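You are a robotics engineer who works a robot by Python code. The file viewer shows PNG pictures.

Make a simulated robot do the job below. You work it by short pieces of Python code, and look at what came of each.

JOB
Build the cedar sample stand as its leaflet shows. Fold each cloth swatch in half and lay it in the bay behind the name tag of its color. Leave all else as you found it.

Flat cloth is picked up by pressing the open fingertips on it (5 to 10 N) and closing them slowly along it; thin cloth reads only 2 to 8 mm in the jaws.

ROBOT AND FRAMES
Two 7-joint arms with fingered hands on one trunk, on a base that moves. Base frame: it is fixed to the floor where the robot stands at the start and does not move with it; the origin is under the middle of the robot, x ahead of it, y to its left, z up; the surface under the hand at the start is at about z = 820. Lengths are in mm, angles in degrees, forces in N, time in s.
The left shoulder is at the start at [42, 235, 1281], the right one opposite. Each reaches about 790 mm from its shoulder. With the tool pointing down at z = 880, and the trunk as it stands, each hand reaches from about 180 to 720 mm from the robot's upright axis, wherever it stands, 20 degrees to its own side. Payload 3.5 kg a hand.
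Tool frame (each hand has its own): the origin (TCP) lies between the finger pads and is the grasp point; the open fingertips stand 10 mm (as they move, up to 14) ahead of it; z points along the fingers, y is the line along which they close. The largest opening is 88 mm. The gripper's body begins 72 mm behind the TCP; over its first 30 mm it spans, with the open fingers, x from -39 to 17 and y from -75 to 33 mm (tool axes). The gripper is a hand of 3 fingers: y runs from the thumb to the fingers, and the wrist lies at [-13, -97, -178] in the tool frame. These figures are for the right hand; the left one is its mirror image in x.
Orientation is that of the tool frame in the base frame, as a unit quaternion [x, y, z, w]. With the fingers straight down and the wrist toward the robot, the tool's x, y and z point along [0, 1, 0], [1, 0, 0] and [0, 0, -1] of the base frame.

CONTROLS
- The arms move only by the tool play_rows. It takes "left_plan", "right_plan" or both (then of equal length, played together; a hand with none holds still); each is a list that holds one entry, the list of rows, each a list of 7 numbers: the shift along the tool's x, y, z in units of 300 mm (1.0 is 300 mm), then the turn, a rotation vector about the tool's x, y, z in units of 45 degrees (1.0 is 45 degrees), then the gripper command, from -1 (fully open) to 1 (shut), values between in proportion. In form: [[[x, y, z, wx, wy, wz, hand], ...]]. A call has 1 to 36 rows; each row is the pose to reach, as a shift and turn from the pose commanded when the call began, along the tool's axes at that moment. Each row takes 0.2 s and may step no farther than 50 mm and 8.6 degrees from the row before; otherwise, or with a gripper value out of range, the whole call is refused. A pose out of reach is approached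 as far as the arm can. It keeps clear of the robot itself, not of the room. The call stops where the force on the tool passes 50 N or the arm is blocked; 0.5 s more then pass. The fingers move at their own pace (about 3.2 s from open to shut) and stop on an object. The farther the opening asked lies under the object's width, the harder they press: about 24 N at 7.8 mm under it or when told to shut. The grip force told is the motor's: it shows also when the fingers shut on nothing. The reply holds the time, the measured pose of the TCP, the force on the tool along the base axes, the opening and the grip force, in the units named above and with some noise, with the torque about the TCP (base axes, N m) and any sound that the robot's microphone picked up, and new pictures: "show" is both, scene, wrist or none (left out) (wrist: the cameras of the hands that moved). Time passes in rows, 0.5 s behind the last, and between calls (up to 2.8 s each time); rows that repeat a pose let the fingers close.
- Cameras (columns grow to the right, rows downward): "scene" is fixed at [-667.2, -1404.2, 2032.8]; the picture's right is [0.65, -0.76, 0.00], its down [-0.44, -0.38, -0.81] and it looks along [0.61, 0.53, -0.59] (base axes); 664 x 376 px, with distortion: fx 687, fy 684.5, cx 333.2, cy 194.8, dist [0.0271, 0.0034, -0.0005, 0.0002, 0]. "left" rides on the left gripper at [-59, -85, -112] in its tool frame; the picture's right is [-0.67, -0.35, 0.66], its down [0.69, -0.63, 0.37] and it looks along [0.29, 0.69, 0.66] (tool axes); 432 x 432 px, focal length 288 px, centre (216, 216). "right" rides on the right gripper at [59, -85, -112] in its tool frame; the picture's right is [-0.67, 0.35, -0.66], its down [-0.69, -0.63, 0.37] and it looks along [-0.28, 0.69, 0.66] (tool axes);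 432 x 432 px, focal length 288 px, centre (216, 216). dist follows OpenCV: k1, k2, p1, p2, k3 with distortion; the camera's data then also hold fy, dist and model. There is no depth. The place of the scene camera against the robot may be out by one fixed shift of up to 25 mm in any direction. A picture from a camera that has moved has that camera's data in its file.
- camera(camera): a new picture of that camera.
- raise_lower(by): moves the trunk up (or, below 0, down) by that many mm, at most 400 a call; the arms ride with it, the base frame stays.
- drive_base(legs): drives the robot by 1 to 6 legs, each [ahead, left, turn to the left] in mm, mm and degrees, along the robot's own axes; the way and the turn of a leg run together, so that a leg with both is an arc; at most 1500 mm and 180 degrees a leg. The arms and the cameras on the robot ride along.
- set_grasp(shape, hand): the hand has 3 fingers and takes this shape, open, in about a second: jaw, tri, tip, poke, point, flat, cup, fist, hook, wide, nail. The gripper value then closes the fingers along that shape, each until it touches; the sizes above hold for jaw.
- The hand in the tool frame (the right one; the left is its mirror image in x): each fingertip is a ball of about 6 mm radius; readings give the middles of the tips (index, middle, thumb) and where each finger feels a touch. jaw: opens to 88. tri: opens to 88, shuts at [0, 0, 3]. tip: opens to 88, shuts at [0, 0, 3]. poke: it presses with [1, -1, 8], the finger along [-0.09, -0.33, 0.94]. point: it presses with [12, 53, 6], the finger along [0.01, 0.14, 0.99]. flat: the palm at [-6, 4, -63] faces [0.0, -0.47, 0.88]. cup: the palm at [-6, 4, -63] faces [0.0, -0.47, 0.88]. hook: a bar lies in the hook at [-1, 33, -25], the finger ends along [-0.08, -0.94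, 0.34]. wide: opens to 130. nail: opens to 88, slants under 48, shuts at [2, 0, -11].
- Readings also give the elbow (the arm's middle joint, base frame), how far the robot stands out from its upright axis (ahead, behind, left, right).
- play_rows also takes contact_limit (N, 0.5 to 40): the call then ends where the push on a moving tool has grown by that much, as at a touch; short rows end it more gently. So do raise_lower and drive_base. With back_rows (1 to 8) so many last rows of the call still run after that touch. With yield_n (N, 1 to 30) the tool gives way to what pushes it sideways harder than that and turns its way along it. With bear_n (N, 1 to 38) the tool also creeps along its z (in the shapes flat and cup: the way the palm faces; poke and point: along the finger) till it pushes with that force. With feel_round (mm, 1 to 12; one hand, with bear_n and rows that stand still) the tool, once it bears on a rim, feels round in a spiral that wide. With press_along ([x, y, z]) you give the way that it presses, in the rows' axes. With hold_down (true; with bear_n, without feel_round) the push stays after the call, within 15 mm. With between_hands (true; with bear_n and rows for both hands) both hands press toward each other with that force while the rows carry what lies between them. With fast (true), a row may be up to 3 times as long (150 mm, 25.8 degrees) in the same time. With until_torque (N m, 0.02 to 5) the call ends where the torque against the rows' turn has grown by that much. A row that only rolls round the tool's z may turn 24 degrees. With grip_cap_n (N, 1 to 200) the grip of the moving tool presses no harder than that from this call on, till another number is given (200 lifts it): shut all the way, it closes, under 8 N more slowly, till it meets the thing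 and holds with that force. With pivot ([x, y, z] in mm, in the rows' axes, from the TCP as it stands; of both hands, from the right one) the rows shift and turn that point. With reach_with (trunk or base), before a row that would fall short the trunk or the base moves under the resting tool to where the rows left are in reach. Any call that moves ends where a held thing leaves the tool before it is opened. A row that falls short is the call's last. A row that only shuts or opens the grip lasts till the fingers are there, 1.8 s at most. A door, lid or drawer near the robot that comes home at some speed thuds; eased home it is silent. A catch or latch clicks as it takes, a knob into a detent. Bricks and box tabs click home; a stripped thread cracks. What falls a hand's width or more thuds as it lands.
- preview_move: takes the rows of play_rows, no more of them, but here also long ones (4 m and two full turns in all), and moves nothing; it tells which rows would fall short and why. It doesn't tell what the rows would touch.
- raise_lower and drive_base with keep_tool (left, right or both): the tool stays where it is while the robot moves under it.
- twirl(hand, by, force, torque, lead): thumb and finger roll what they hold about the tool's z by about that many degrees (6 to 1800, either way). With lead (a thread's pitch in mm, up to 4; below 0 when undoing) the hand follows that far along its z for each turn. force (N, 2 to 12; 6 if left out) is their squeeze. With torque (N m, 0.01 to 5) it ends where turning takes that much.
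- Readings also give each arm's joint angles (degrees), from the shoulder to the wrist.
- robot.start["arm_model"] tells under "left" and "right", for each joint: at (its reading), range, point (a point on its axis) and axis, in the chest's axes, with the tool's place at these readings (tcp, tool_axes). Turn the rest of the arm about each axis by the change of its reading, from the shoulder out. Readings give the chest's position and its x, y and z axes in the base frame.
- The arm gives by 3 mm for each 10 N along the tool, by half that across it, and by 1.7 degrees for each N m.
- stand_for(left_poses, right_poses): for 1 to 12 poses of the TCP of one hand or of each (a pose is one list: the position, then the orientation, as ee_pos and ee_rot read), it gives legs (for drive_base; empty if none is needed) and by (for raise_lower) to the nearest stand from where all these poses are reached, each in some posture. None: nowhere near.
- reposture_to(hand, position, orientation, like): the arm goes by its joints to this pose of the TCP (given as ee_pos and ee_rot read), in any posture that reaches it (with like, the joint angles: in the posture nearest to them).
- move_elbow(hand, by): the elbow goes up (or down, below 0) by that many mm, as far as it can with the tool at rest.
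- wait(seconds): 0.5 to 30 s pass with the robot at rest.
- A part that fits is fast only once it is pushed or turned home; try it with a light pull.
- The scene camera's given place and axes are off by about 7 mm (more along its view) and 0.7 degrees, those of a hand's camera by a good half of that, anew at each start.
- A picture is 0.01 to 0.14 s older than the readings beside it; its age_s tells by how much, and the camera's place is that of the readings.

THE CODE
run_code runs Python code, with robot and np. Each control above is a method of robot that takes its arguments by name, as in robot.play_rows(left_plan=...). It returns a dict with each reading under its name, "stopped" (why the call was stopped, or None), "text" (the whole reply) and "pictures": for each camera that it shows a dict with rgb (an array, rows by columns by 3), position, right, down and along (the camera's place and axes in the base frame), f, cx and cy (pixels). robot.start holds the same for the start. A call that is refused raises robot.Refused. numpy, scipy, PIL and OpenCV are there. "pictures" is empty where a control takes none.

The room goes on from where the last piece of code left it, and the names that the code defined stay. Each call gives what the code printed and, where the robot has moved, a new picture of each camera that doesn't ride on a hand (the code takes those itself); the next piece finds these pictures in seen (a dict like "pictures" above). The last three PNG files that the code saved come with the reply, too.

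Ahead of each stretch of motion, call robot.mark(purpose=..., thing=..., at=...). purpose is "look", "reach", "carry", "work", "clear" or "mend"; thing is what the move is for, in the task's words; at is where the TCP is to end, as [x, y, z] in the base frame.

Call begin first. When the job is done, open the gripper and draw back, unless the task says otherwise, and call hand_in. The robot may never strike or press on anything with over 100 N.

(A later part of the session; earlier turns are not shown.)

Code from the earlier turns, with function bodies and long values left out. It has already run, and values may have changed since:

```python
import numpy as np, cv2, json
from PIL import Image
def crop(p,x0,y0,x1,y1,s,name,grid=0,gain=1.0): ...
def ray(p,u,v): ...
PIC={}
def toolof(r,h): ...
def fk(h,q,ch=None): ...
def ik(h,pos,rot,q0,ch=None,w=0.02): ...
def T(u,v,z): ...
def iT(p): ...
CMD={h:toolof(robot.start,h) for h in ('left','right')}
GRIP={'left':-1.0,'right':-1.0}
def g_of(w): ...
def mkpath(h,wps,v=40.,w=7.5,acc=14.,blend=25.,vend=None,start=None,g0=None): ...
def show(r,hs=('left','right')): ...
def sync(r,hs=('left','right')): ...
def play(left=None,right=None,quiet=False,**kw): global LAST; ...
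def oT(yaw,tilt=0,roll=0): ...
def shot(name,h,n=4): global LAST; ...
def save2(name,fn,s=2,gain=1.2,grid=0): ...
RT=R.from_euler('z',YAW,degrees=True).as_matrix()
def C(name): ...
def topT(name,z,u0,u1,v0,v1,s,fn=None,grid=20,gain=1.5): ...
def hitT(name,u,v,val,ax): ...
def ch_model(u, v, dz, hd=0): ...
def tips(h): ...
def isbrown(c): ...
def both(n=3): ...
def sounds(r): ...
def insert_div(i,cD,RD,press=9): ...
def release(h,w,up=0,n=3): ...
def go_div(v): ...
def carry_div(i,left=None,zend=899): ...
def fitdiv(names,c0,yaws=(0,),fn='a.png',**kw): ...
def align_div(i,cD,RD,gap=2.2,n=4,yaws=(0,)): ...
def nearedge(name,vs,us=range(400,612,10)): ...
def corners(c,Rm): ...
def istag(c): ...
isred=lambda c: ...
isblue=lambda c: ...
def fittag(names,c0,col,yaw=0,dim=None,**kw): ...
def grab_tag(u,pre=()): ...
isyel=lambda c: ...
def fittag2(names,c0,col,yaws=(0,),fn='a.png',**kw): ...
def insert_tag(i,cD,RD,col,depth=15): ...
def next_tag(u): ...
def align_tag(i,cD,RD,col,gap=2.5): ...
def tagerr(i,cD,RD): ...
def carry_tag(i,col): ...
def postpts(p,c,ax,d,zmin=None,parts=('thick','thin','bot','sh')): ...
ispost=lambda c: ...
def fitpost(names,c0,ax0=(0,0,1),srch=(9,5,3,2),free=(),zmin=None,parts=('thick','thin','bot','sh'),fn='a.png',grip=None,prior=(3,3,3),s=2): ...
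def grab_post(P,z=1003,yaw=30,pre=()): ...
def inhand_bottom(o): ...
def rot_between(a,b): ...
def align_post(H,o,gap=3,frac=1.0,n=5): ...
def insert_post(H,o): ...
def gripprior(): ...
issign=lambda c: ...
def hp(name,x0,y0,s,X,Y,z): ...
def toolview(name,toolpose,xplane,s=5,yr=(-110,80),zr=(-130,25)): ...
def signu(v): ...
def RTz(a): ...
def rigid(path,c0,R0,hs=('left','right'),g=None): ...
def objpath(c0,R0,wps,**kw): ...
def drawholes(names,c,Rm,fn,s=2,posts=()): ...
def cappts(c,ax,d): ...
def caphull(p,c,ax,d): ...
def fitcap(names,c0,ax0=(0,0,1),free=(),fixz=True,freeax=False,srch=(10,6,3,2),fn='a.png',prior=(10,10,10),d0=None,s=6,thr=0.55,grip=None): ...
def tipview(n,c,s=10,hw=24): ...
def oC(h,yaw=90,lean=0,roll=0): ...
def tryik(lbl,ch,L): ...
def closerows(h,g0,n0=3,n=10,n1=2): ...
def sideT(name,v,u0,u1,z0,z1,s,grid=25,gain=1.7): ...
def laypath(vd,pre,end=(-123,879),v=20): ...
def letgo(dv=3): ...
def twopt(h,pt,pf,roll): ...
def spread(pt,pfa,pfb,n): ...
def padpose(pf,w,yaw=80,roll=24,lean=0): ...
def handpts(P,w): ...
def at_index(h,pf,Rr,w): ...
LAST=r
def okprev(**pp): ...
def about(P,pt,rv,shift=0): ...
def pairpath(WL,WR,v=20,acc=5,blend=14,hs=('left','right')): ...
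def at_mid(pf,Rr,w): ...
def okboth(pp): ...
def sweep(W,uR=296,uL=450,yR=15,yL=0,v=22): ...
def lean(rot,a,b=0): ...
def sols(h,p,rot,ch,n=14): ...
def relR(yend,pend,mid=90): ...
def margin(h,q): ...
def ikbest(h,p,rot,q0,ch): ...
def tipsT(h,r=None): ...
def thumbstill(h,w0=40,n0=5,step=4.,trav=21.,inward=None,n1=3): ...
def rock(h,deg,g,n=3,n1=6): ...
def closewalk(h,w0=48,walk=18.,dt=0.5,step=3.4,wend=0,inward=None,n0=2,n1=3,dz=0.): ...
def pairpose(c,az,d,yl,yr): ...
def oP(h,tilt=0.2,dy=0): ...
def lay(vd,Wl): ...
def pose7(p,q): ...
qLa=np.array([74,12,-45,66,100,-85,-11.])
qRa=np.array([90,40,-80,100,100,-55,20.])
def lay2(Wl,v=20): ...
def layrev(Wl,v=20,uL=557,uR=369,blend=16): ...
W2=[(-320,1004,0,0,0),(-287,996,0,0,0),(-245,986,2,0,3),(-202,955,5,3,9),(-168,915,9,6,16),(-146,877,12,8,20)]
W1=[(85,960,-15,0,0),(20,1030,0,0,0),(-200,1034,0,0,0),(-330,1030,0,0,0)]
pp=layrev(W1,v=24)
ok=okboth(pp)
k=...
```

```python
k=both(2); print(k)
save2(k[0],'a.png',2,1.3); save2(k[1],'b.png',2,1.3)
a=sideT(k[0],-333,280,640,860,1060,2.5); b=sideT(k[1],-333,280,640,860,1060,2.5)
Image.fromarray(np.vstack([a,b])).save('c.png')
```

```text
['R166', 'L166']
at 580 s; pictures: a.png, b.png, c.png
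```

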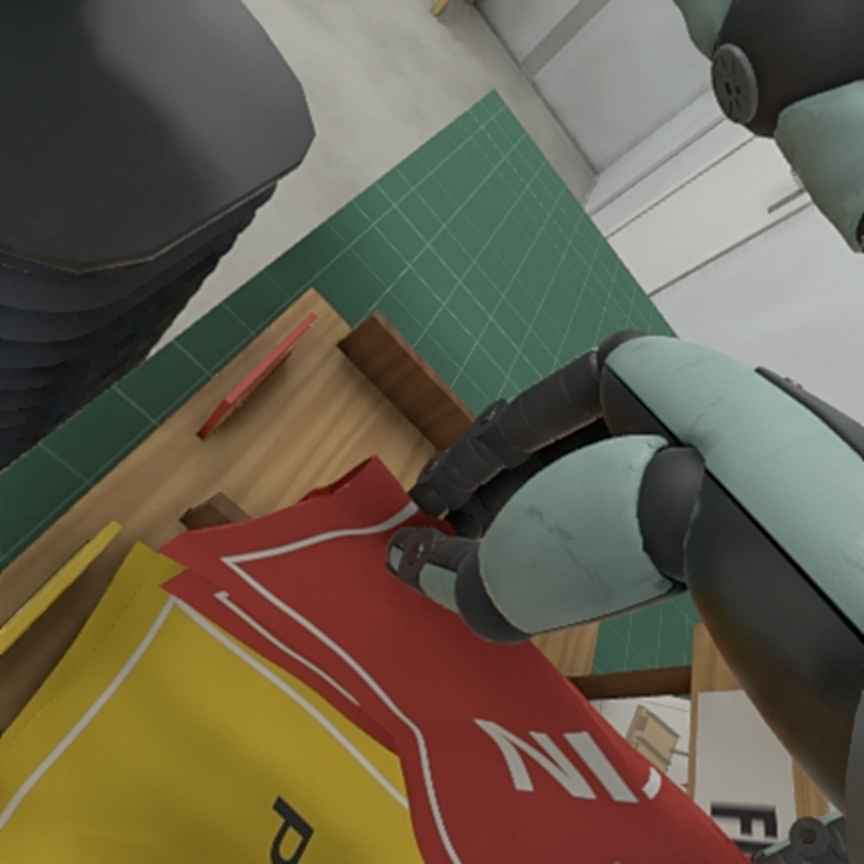

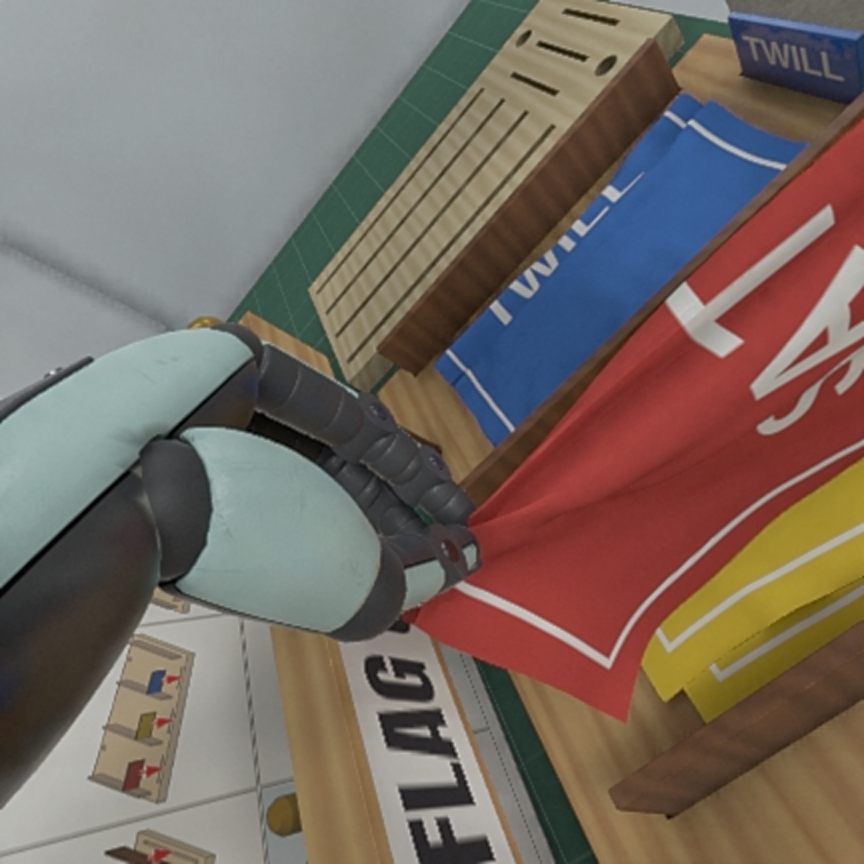

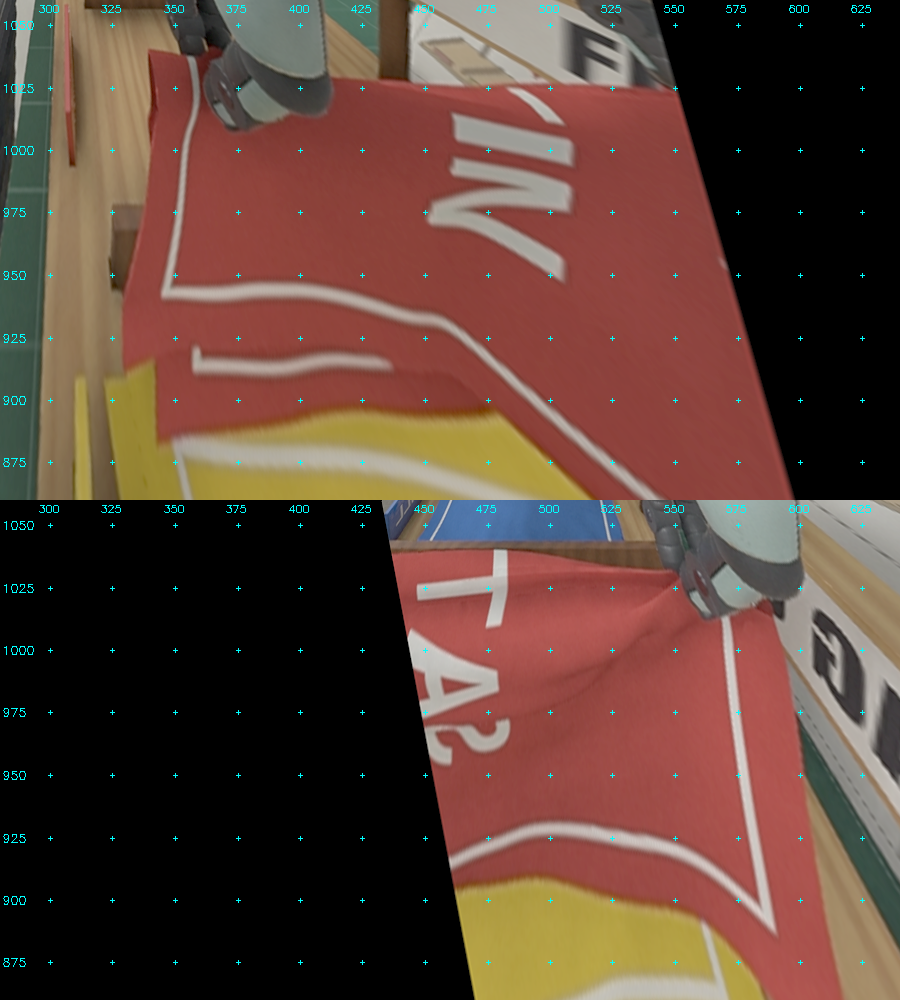

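```python
W2=[(-320,1004,0,0,0),(-287,996,0,0,0),(-245,986,2,0,3),(-202,955,5,3,9),(-168,915,9,6,16),(-146,877,12,8,20)]
pp=layrev(W2,v=17)
print(len(pp['left']))
for a,b in zip(pp['left'][::2],pp['right'][::2]): print(np.round(iT(a[0])),np.round(iT(b[0])),round(np.linalg.norm(a[0]-b[0])))
ok=okboth(pp); print(ok)
if ok:
    robot.mark(purpose='carry',thing='red cloth swatch',at=[float(x) for x in pp['right'][-1][0]])
    r=play(**pp)
    k=both(3); print(k)
    save2(k[0],'a.png',2,1.3); save2(k[1],'b.png',2,1.3)
    a=topT(k[0],854,290,640,-320,-90,2.5); b=topT(k[1],854,290,640,-320,-90,2.5)
    Image.fromarray(np.hstack([np.asarray(a),np.asarray(b)])).save('c.png')
```

```text
18
[ 557. -328. 1026.] [ 369. -328. 1026.] 188
[ 557. -317. 1007.] [ 369. -317. 1007.] 188
[ 557. -288.  996.] [ 369. -287.  996.] 188
[ 557. -257.  988.] [ 369. -256.  988.] 188
[ 557. -230.  973.] [ 369. -227.  973.] 188
[ 557. -206.  953.] [ 369. -201.  953.] 188
[ 557. -187.  928.] [ 369. -179.  928.] 188
[ 557. -170.  902.] [ 369. -160.  902.] 188
[ 557. -160.  881.] [ 369. -148.  881.] 188
True
t 584.4 stopped: None
  left T [ 557.3 -157.6  876.7] yaw -89.89 zax [-0.001  0.142 -0.99 ] F [-0.7 -1.2 -1. ] Tq [ 0.24  0.05 -0.26] w 7.8 gf 13.7 q [ 78.  23. -56.  74. 107. -86.  -6.]
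  right T [ 367.9 -145.5  875.6] yaw 89.58 zax [ 0.004  0.341 -0.94 ] F [ 0.6 -1.5  1. ] Tq [-0.08 -0.03  0.02] w 6.5 gf 14.4 q [ 61.  65. -71. 131.  92. -30. -13.]
   left joints allow a turn about the tool's z of [50.0, -130.0]
   right joints allow a turn about the tool's z of [0.0, -250.0]
['R167', 'L167']
at 584 s; pictures: scene, a.png, b.png, c.png
```

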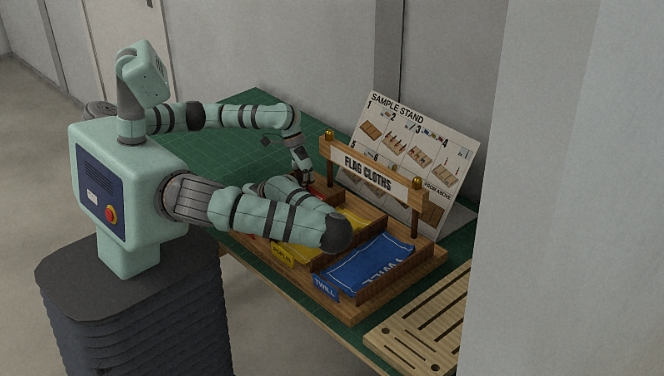

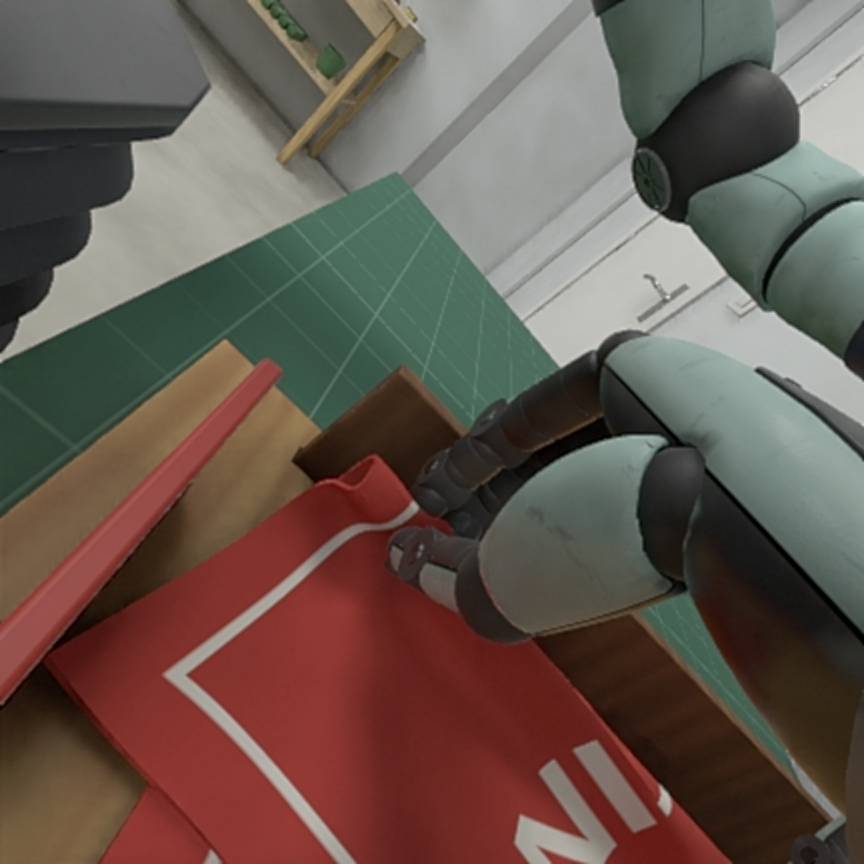

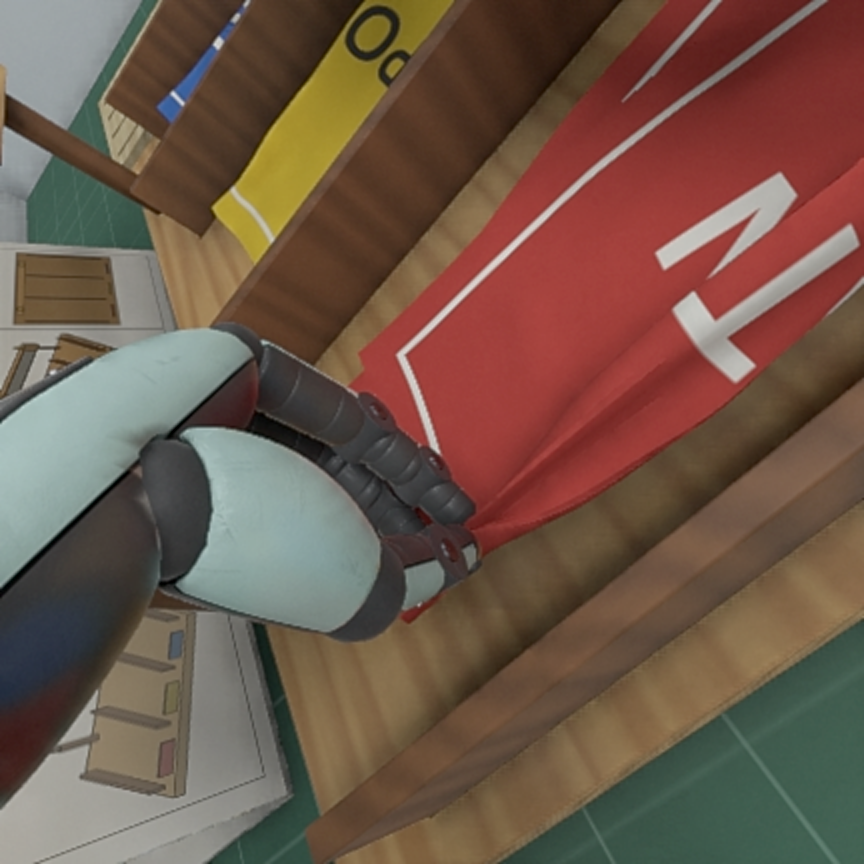

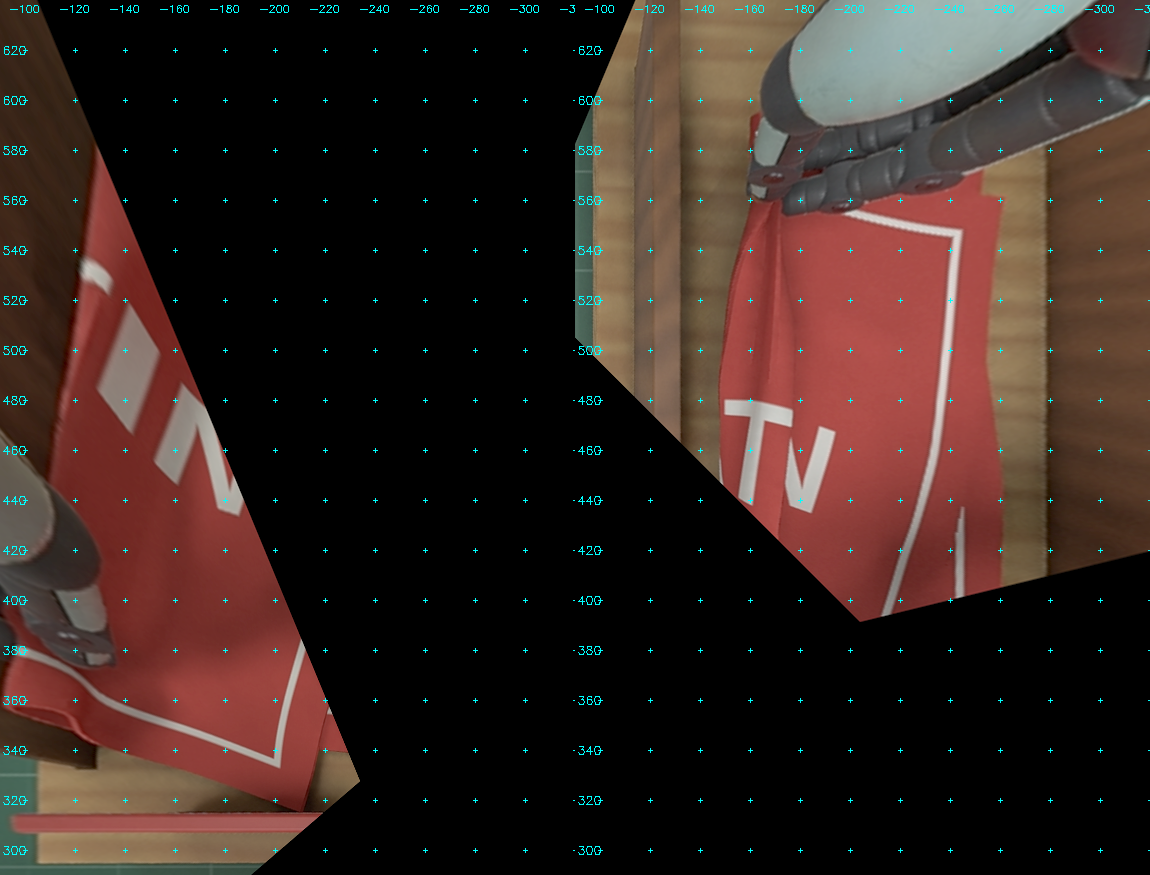

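```python
p0,r0=CMD['right']
rp=lean(oT(90,-5),0,-14)
print('finger dir',np.round(RT.T@rp.apply([-0.09,-0.33,0.94]),2))
rel=[(p0+T(0,-3,0),r0,g_of(18)),(p0+T(0,-7,0),r0,g_of(18)),(p0+T(0,-8,1),r0,g_of(18)),(p0+T(0,-10,6),r0,g_of(18))]
rest=mkpath('right',[(p0+T(0,-16,24),r0,g_of(18)),(T(345,-190,918),rp,g_of(18))],v=22,acc=7,blend=10,start=(rel[-1][0],r0),g0=g_of(18))
path=rel+rest
print(len(path)); print(okprev(right=path))
# reach test of the stroke
test=mkpath('right',[(T(345,-190,918),rp),(T(330,-196,860),rp),(T(334,-262,860),rp)],v=30)
print(okprev(right=test))
qs=None
```

```text
finger dir [-0.1 -0.4 -0.9]
11
True
True
at 584 s; pictures: scene
```

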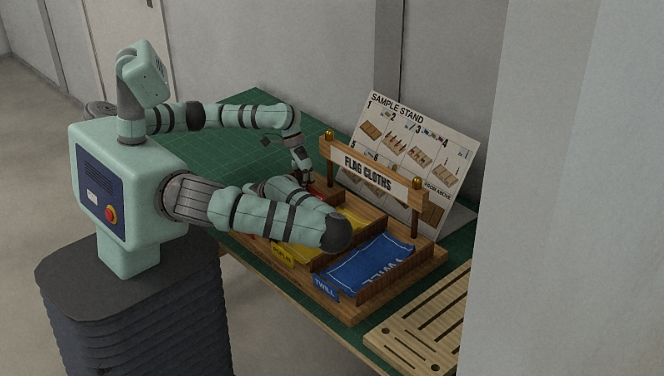

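```python
robot.mark(purpose='reach',thing='near corner of the red cloth swatch',at=[float(x) for x in path[-1][0]])
r=play(right=path)
r=robot.set_grasp(shape='poke',hand='right'); LAST=r
print(r['text'])
k=both(3); print(k)
save2(k[0],'a.png',2,1.3); save2(k[1],'b.png',2,1.3)
a=topT(k[0],854,290,640,-320,-90,2.5); b=topT(k[1],854,290,640,-320,-90,2.5)
Image.fromarray(np.hstack([np.asarray(a),np.asarray(b)])).save('c.png')
```

```text
t 587.1 stopped: None
  right T [ 343.7 -189.9  917. ] yaw 91.13 zax [-0.24  -0.085 -0.967] F [ 0.2 -1.   0.1] Tq [ 0.13  0.2  -0.09] w 17.0 gf 0.1 q [ 85.  66. -79. 132. 120. -58.   5.]
   right joints allow a turn about the tool's z of [40.0, -70.0]
time_s: 588.7
left_ee_pos: [538.6, -213.7, 876.8]
left_ee_rot: [0.996, -0.05, 0.003, -0.071]
left_wrist_force: [-0.4, -0.2, -0.3]
left_torque: [0.14, -0.13, -0.21]
left_gripper_width: 6.2
left_gripper_force: 13.8
left_shape: jaw
left_fingertips: [[-6.4, 8.5, 2.4], [8.5, 8.1, 0.5], [-1.1, -1.2, 0.2]]
left_joint angles: [77.7, 22.9, -55.6, 73.7, 106.9, -85.9, -6.3]
left_elbow: [413.0, 106.0, 1043.0]
right_ee_pos: [322.5, -223.9, 917.0]
right_ee_rot: [0.046, 0.991, -0.035, -0.122]
right_wrist_force: [0.1, -0.9, 0.2]
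right_torque: [0.14, 0.18, -0.09]
right_gripper_width: 0.0
right_gripper_force: 0.0
right_shape: poke
right_fingertips: [[1.7, 4.8, 3.9], [-8.3, -2.8, -35.1], [10.1, 1.5, -32.2]]
right_joint angles: [84.9, 66.2, -78.7, 131.7, 120.1, -57.8, 5.0]
right_elbow: [282.0, -579.0, 1150.0]
trunk travel left (down, up): [-207.0, 247.0]
robot x, y, heading: [17.9, -111.1, -5.9]
stands out: [590.0, 260.0, 330.0, 510.0]
chest position: [45.3, -115.7, 1129.0]
chest axes: [[0.9813, -0.0979, -0.1657], [0.0994, 0.995, 0.0008], [0.1648, -0.0172, 0.9862]]
['R168', 'L168']
at 589 s; pictures: scene, a.png, b.png, c.png
```

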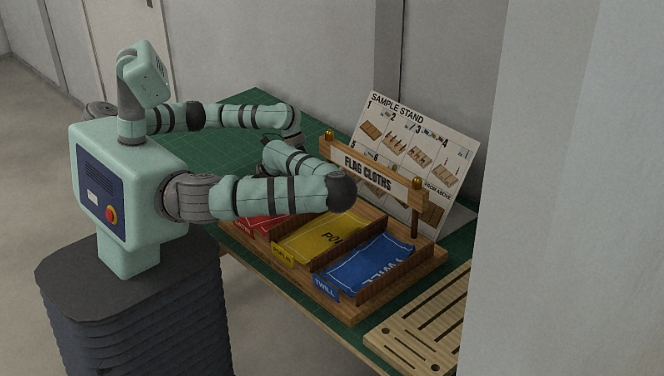

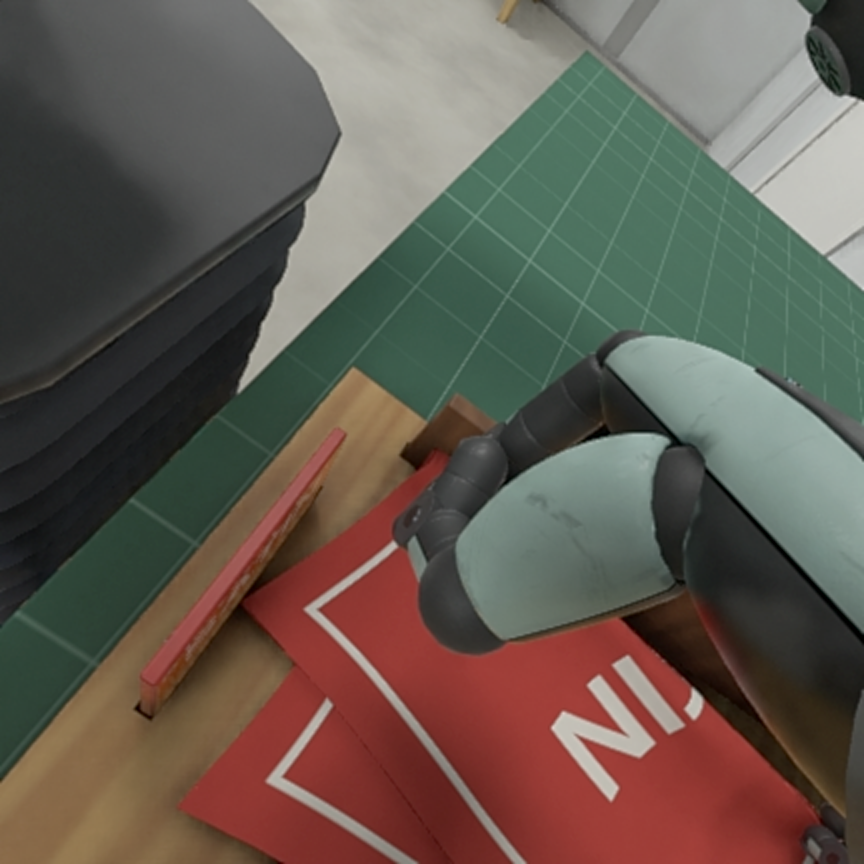

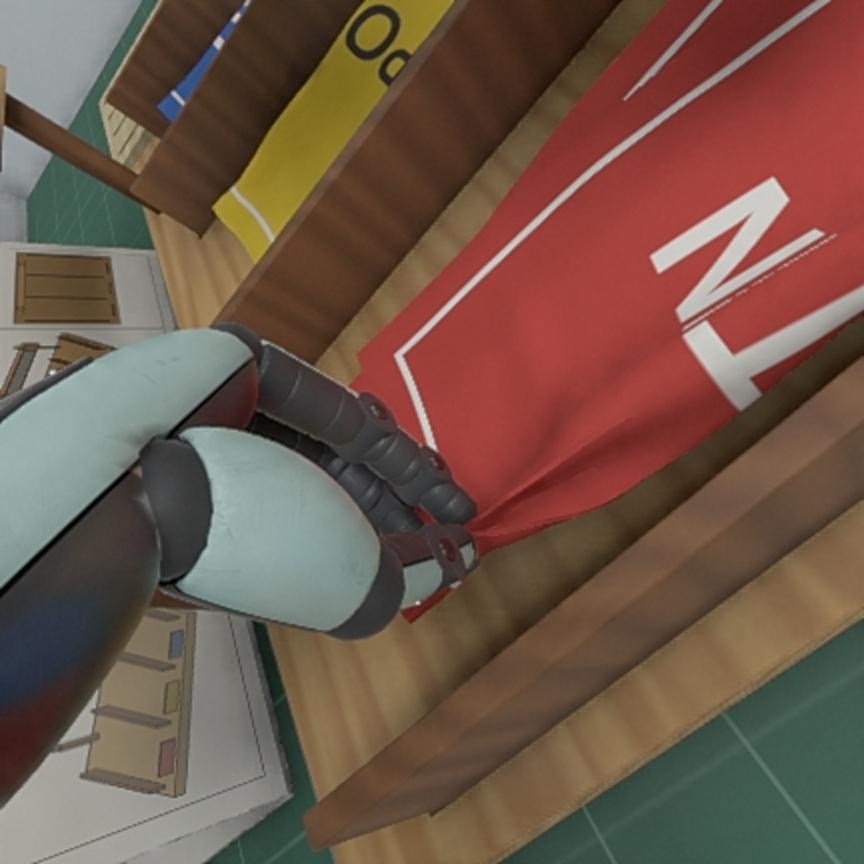

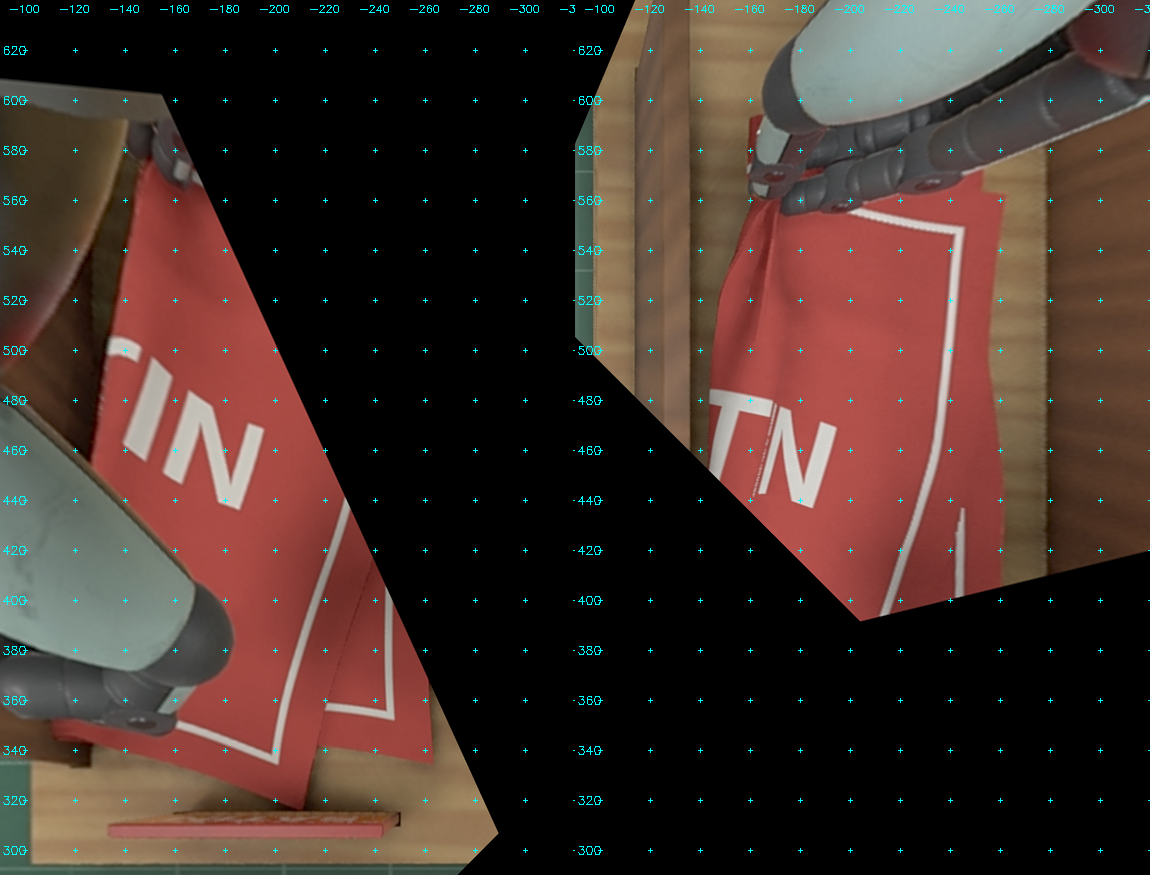

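```python
n='R168'; p=C(n); P0,Q0=toolof(LAST,'right')
def totool(x): return Q0.inv().apply(x-P0)
for nm,(x,y) in dict(knuckle=(463/2,605/2),tip=(412/2,522/2),mid=(570/2,540/2),base=(680/2,500/2)).items():
    d=ray(p,x,y); d=d/np.linalg.norm(d)
    print(nm,[np.round(totool(p['position']+d*s)).tolist() for s in (80,90,100,110,120,130)])
for nm,(x,y) in dict(topc=(243,603),botc=(181,805),botedge=(297,664),topedge=(420,470),tagfoot=(152,716),tagfoot2=(322,490),divfoot=(412,468)).items():
    print(nm,np.round(hitT(n,x/2,y/2,852.5 if 'foot' not in nm else 850.7,2),1))
print(tips('right'))
a=topT(n,852.5,295,400,-300,-110,6,grid=10); Image.fromarray(np.asarray(a)).save('a.png')
```

```text
knuckle [[21.0, -47.0, -58.0], [16.0, -42.0, -51.0], [11.0, -37.0, -44.0], [6.0, -32.0, -37.0], [1.0, -27.0, -30.0], [-4.0, -22.0, -23.0]]
tip [[32.0, -41.0, -55.0], [28.0, -35.0, -48.0], [25.0, -30.0, -41.0], [21.0, -24.0, -33.0], [17.0, -18.0, -26.0], [14.0, -12.0, -19.0]]
mid [[17.0, -37.0, -70.0], [12.0, -30.0, -65.0], [6.0, -24.0, -59.0], [1.0, -18.0, -54.0], [-5.0, -11.0, -48.0], [-10.0, -5.0, -43.0]]
base [[14.0, -31.0, -83.0], [8.0, -24.0, -79.0], [2.0, -17.0, -76.0], [-4.0, -10.0, -72.0], [-10.0, -3.0, -68.0], [-16.0, 4.0, -64.0]]
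topc [ 317.2 -210.   852.5]
botc [ 335.8 -262.3  852.5]
botedge [ 342.8 -216.2  852.5]
topedge [ 344.6 -124.9  852.5]
tagfoot [ 315.2 -248.8  850.7]
tagfoot2 [ 316.2 -158.8  850.7]
divfoot [ 341.5 -125.3  850.7]
right tips [[1.7, 4.8, 3.9], [-8.3, -2.8, -35.1], [10.1, 1.5, -32.2]] []
None
at 589 s; pictures: a.png
```

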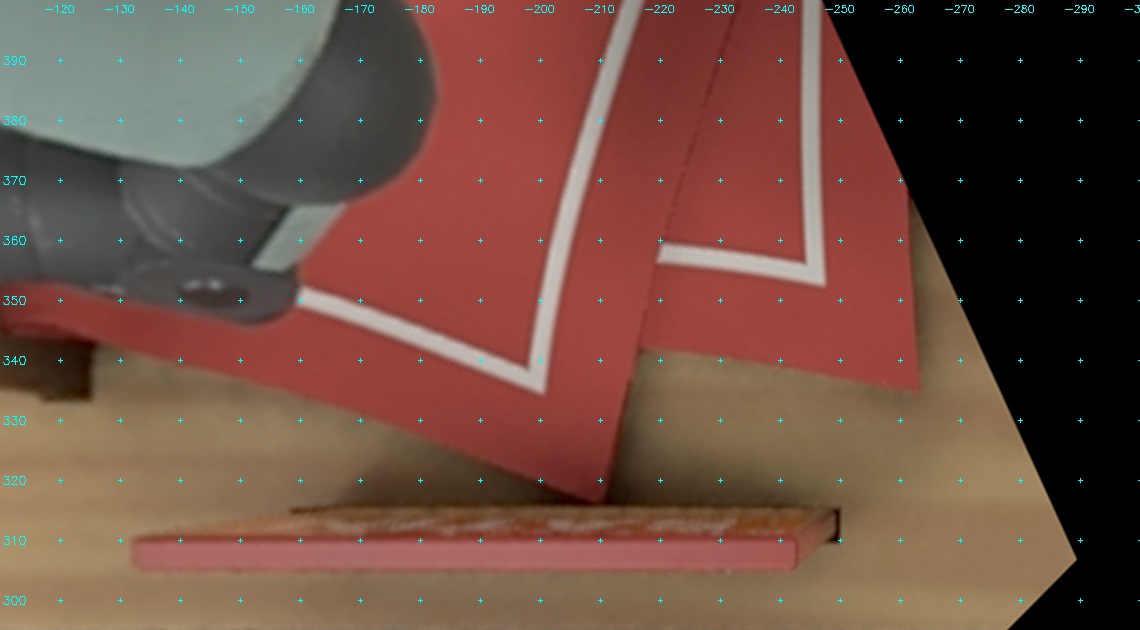

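```python
IT=np.array([1.7,4.8,3.9])
def pk(u,v,z,tilt=-10,b=-18,yaw=90):
    q=lean(oT(yaw,tilt),0,b); return (T(u,v,z)-q.apply(IT),q)
sync(LAST,('right',))
g=GRIP['right']; print(g)
path=mkpath('right',[pk(333,-187,885),pk(331,-187.5,866),pk(330.5,-188,856.2)],v=16,acc=4,blend=8)
path+= [path[-1]]*2
print(len(path))
if okprev(right=path):
    robot.mark(purpose='reach',thing='near corner of the red cloth swatch',at=[float(x) for x in path[-1][0]])
    r=play(right=path)
    P0,Q0=toolof(r,'right'); print('tip',np.round(iT(P0+Q0.apply(r['right_fingertips'][0])),1),r['right_fingertips'])
    k=both(2); print(k)
    save2(k[0],'a.png',2,1.3)
    a=topT(k[0],852.5,295,420,-300,-110,6,grid=10); Image.fromarray(np.asarray(a)).save('b.png')
```

```text
0.5909090909090908
9
t 590.8 stopped: None
  right T [ 332.9 -191.4  860.8] yaw 93.11 zax [-0.314 -0.172 -0.934] F [ 0.2 -2.9  3. ] Tq [0.05 0.19 0.  ] w 0.0 gf 0.0 q [ 81.  60. -84. 127. 116. -60.   6.]
   left_mean force [0.43, 0.14, 0.29]
   right_mean force [0.03, -2.26, 2.95]
   right joints allow a turn about the tool's z of [130.0, -70.0]
tip [ 330.4 -192.7  859.4] [[1.9, -0.9, 2.3], [-7.0, -2.5, -39.9], [5.2, -2.9, -33.9]]
['R169', 'L169']
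at 591 s; pictures: scene, a.png, b.png
```

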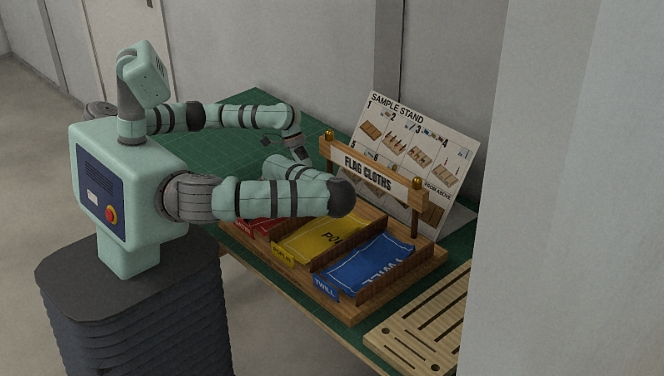

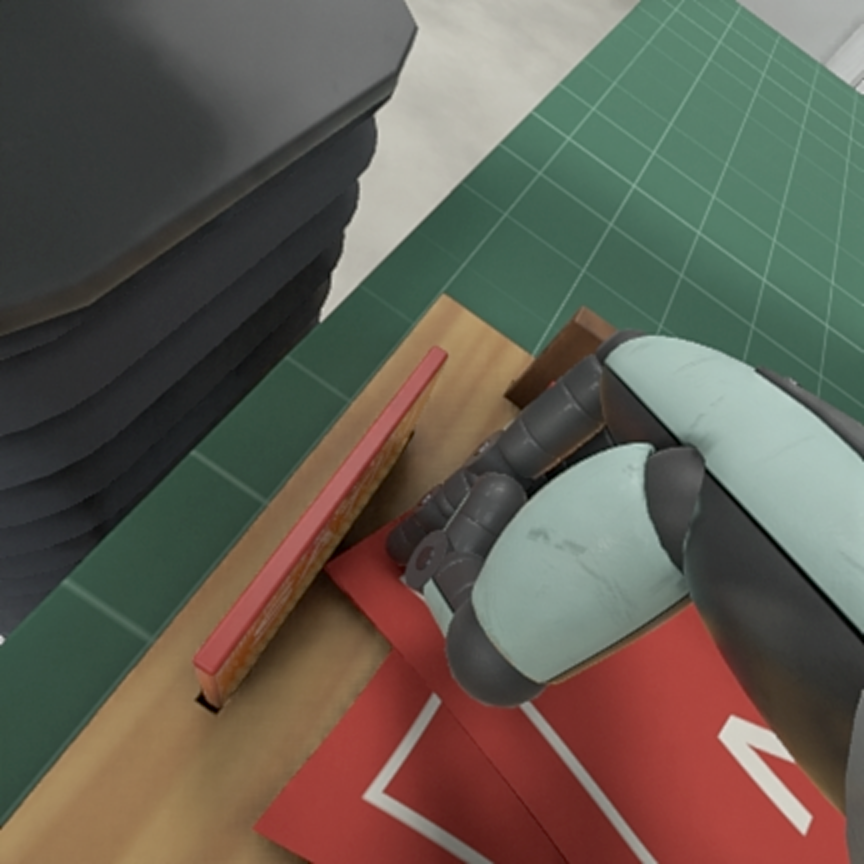

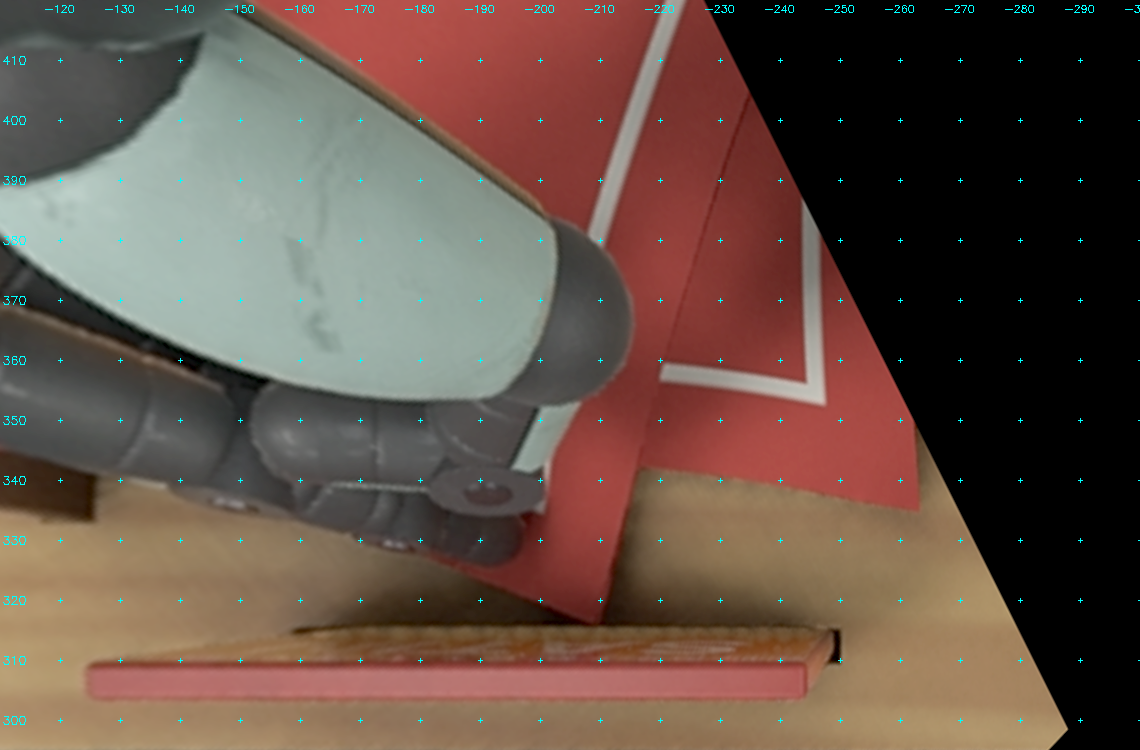

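```python
print(LAST['text']); print(iT(CMD['right'][0]))
crop(PIC['R169'],150,190,300,340,6,'a.png',0,1.4)
```

```text
time_s: 590.8
left_ee_pos: [538.9, -213.7, 876.2]
left_ee_rot: [0.996, -0.05, 0.003, -0.071]
left_wrist_force: [0.5, 0.1, 0.3]
left_mean force: [0.43, 0.14, 0.29]
left_torque: [0.09, -0.01, -0.24]
left_gripper_width: 6.2
left_gripper_force: 14.0
left_shape: jaw
left_fingertips: [[-6.4, 8.5, 2.4], [8.5, 8.1, 0.5], [-1.1, -1.2, 0.2]]
left_joint angles: [77.7, 22.9, -55.6, 73.5, 106.9, -85.9, -6.4]
left_elbow: [413.0, 106.0, 1043.0]
right_ee_pos: [311.6, -224.4, 860.8]
right_ee_rot: [0.037, 0.983, -0.077, -0.165]
right_wrist_force: [-0.1, -2.9, 3.0]
right_mean force: [0.03, -2.26, 2.95]
right_torque: [0.07, 0.18, 0.0]
right_gripper_width: 0.0
right_gripper_force: 0.0
right_shape: poke
right_fingertips: [[1.9, -0.9, 2.3], [-7.0, -2.5, -39.9], [5.2, -2.9, -33.9]]
right_joint angles: [81.0, 59.6, -84.2, 126.6, 116.4, -59.7, 5.7]
right_elbow: [299.0, -562.0, 1118.0]
right joints allow a turn about the tool's z of: [130.0, -70.0]
trunk travel left (down, up): [-207.0, 247.0]
robot x, y, heading: [17.9, -111.1, -5.9]
stands out: [590.0, 260.0, 330.0, 490.0]
chest position: [45.2, -115.7, 1129.0]
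chest axes: [[0.9813, -0.0979, -0.1656], [0.0994, 0.995, 0.0008], [0.1647, -0.0172, 0.9862]]
[ 333.6 -192.   860.1]
at 591 s; pictures: a.png
```

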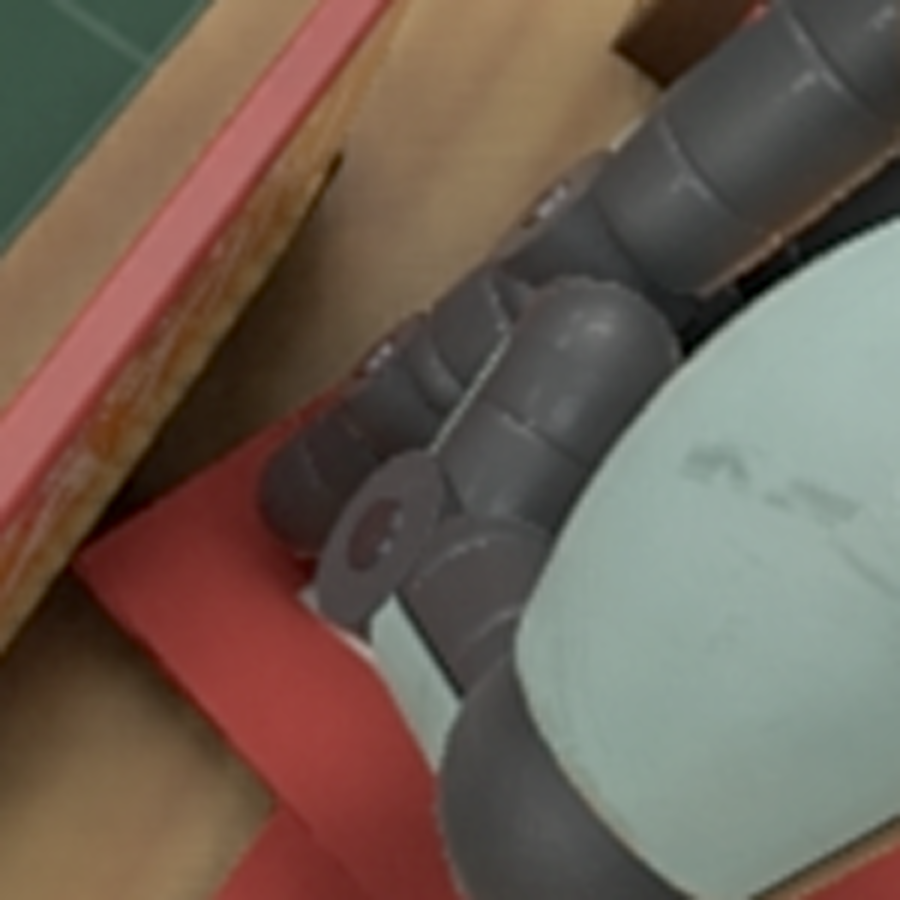

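```python
IT=np.array([1.9,-0.9,2.3])
p0,r0=CMD['right']; g=GRIP['right']
path=[(p0+T(0,1,-1.5),r0,g),(p0+T(0,1.5,-2.6),r0,g)]; path+=[path[-1]]*2
robot.mark(purpose='work',thing='near corner of the red cloth swatch',at=[float(x) for x in path[-1][0]])
r=play(right=path)
P0,Q0=toolof(r,'right'); print('tip',np.round(iT(P0+Q0.apply(r['right_fingertips'][0])),1),r['right_fingertips'],iT(CMD['right'][0]))
```

```text
t 592.1 stopped: None
  right T [ 333.  -189.7  859.9] yaw 93.00 zax [-0.314 -0.172 -0.934] F [-3.6 -1.4  8.1] Tq [-0.1  -0.16 -0.07] w 0.0 gf 0.1 q [ 81.  59. -84. 126. 116. -60.   6.]
   left_mean force [0.45, 0.11, 0.28]
   right_mean force [-3.58, -0.77, 7.46]
   right joints allow a turn about the tool's z of [110.0, -70.0]
tip [ 330.1 -192.1  860.1] [[2.8, -2.3, 1.1], [-6.9, -3.2, -39.1], [5.2, -2.9, -33.9]] [ 333.6 -190.5  857.5]
at 592 s; pictures: scene
```

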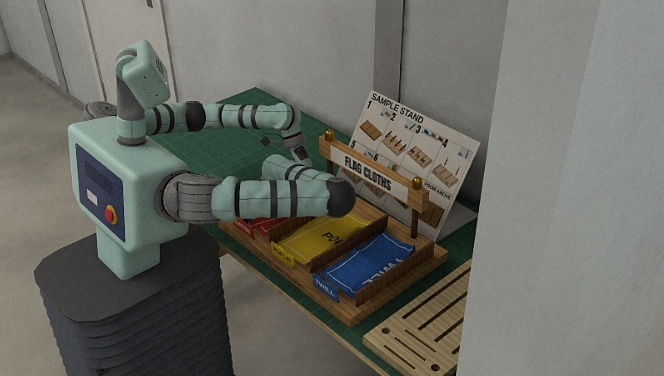

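```python
path=mkpath('right',[pk(330.6,-195,857.2),pk(332,-212,857.2,tilt=-12),pk(334,-232,857.2,tilt=-14)],v=6,acc=3,blend=5,w=3)
pl,rl=CMD['left']; n=len(path)
lp=[(pl+T(-3,0,-7)*(i+1)/n,rl,GRIP['left']) for i in range(n)]
print(n)
robot.mark(purpose='work',thing='near corner of the red cloth swatch',at=[float(x) for x in path[-1][0]])
r=play(right=path,left=lp)
P0,Q0=toolof(r,'right'); print('tip',np.round(iT(P0+Q0.apply(r['right_fingertips'][0])),1),r['right_fingertips'],iT(CMD['right'][0]))
k=both(2); print(k)
save2(k[0],'a.png',2,1.3); save2(k[1],'c.png',2,1.3)
a=topT(k[0],852.5,295,420,-300,-110,6,grid=10); Image.fromarray(np.asarray(a)).save('b.png')
```

```text
8
t 594.3 stopped: None
  left T [ 555.1 -157.9  869.4] yaw -89.89 zax [-0.001  0.142 -0.99 ] F [ 0.2  1.2 -0.2] Tq [-0.13 -0.05 -0.12] w 5.1 gf 14.3 q [ 77.  23. -56.  74. 106. -85.  -6.]
  right T [ 335.7 -229.7  858.3] yaw 93.92 zax [-0.305 -0.235 -0.923] F [-1.7 -1.9  1.2] Tq [ 0.14 -0.01 -0.1 ] w 0.0 gf 0.0 q [ 81.  65. -85. 128. 119. -64.   2.]
   left joints allow a turn about the tool's z of [50.0, -110.0]
   right joints allow a turn about the tool's z of [130.0, -70.0]
tip [ 333.2 -234.5  860.3] [[3.0, -4.9, 0.0], [-6.6, -3.3, -39.9], [5.2, -2.9, -33.9]] [ 336.4 -230.6  858.5]
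['R170', 'L170']
at 595 s; pictures: scene, a.png, c.png, b.png
```

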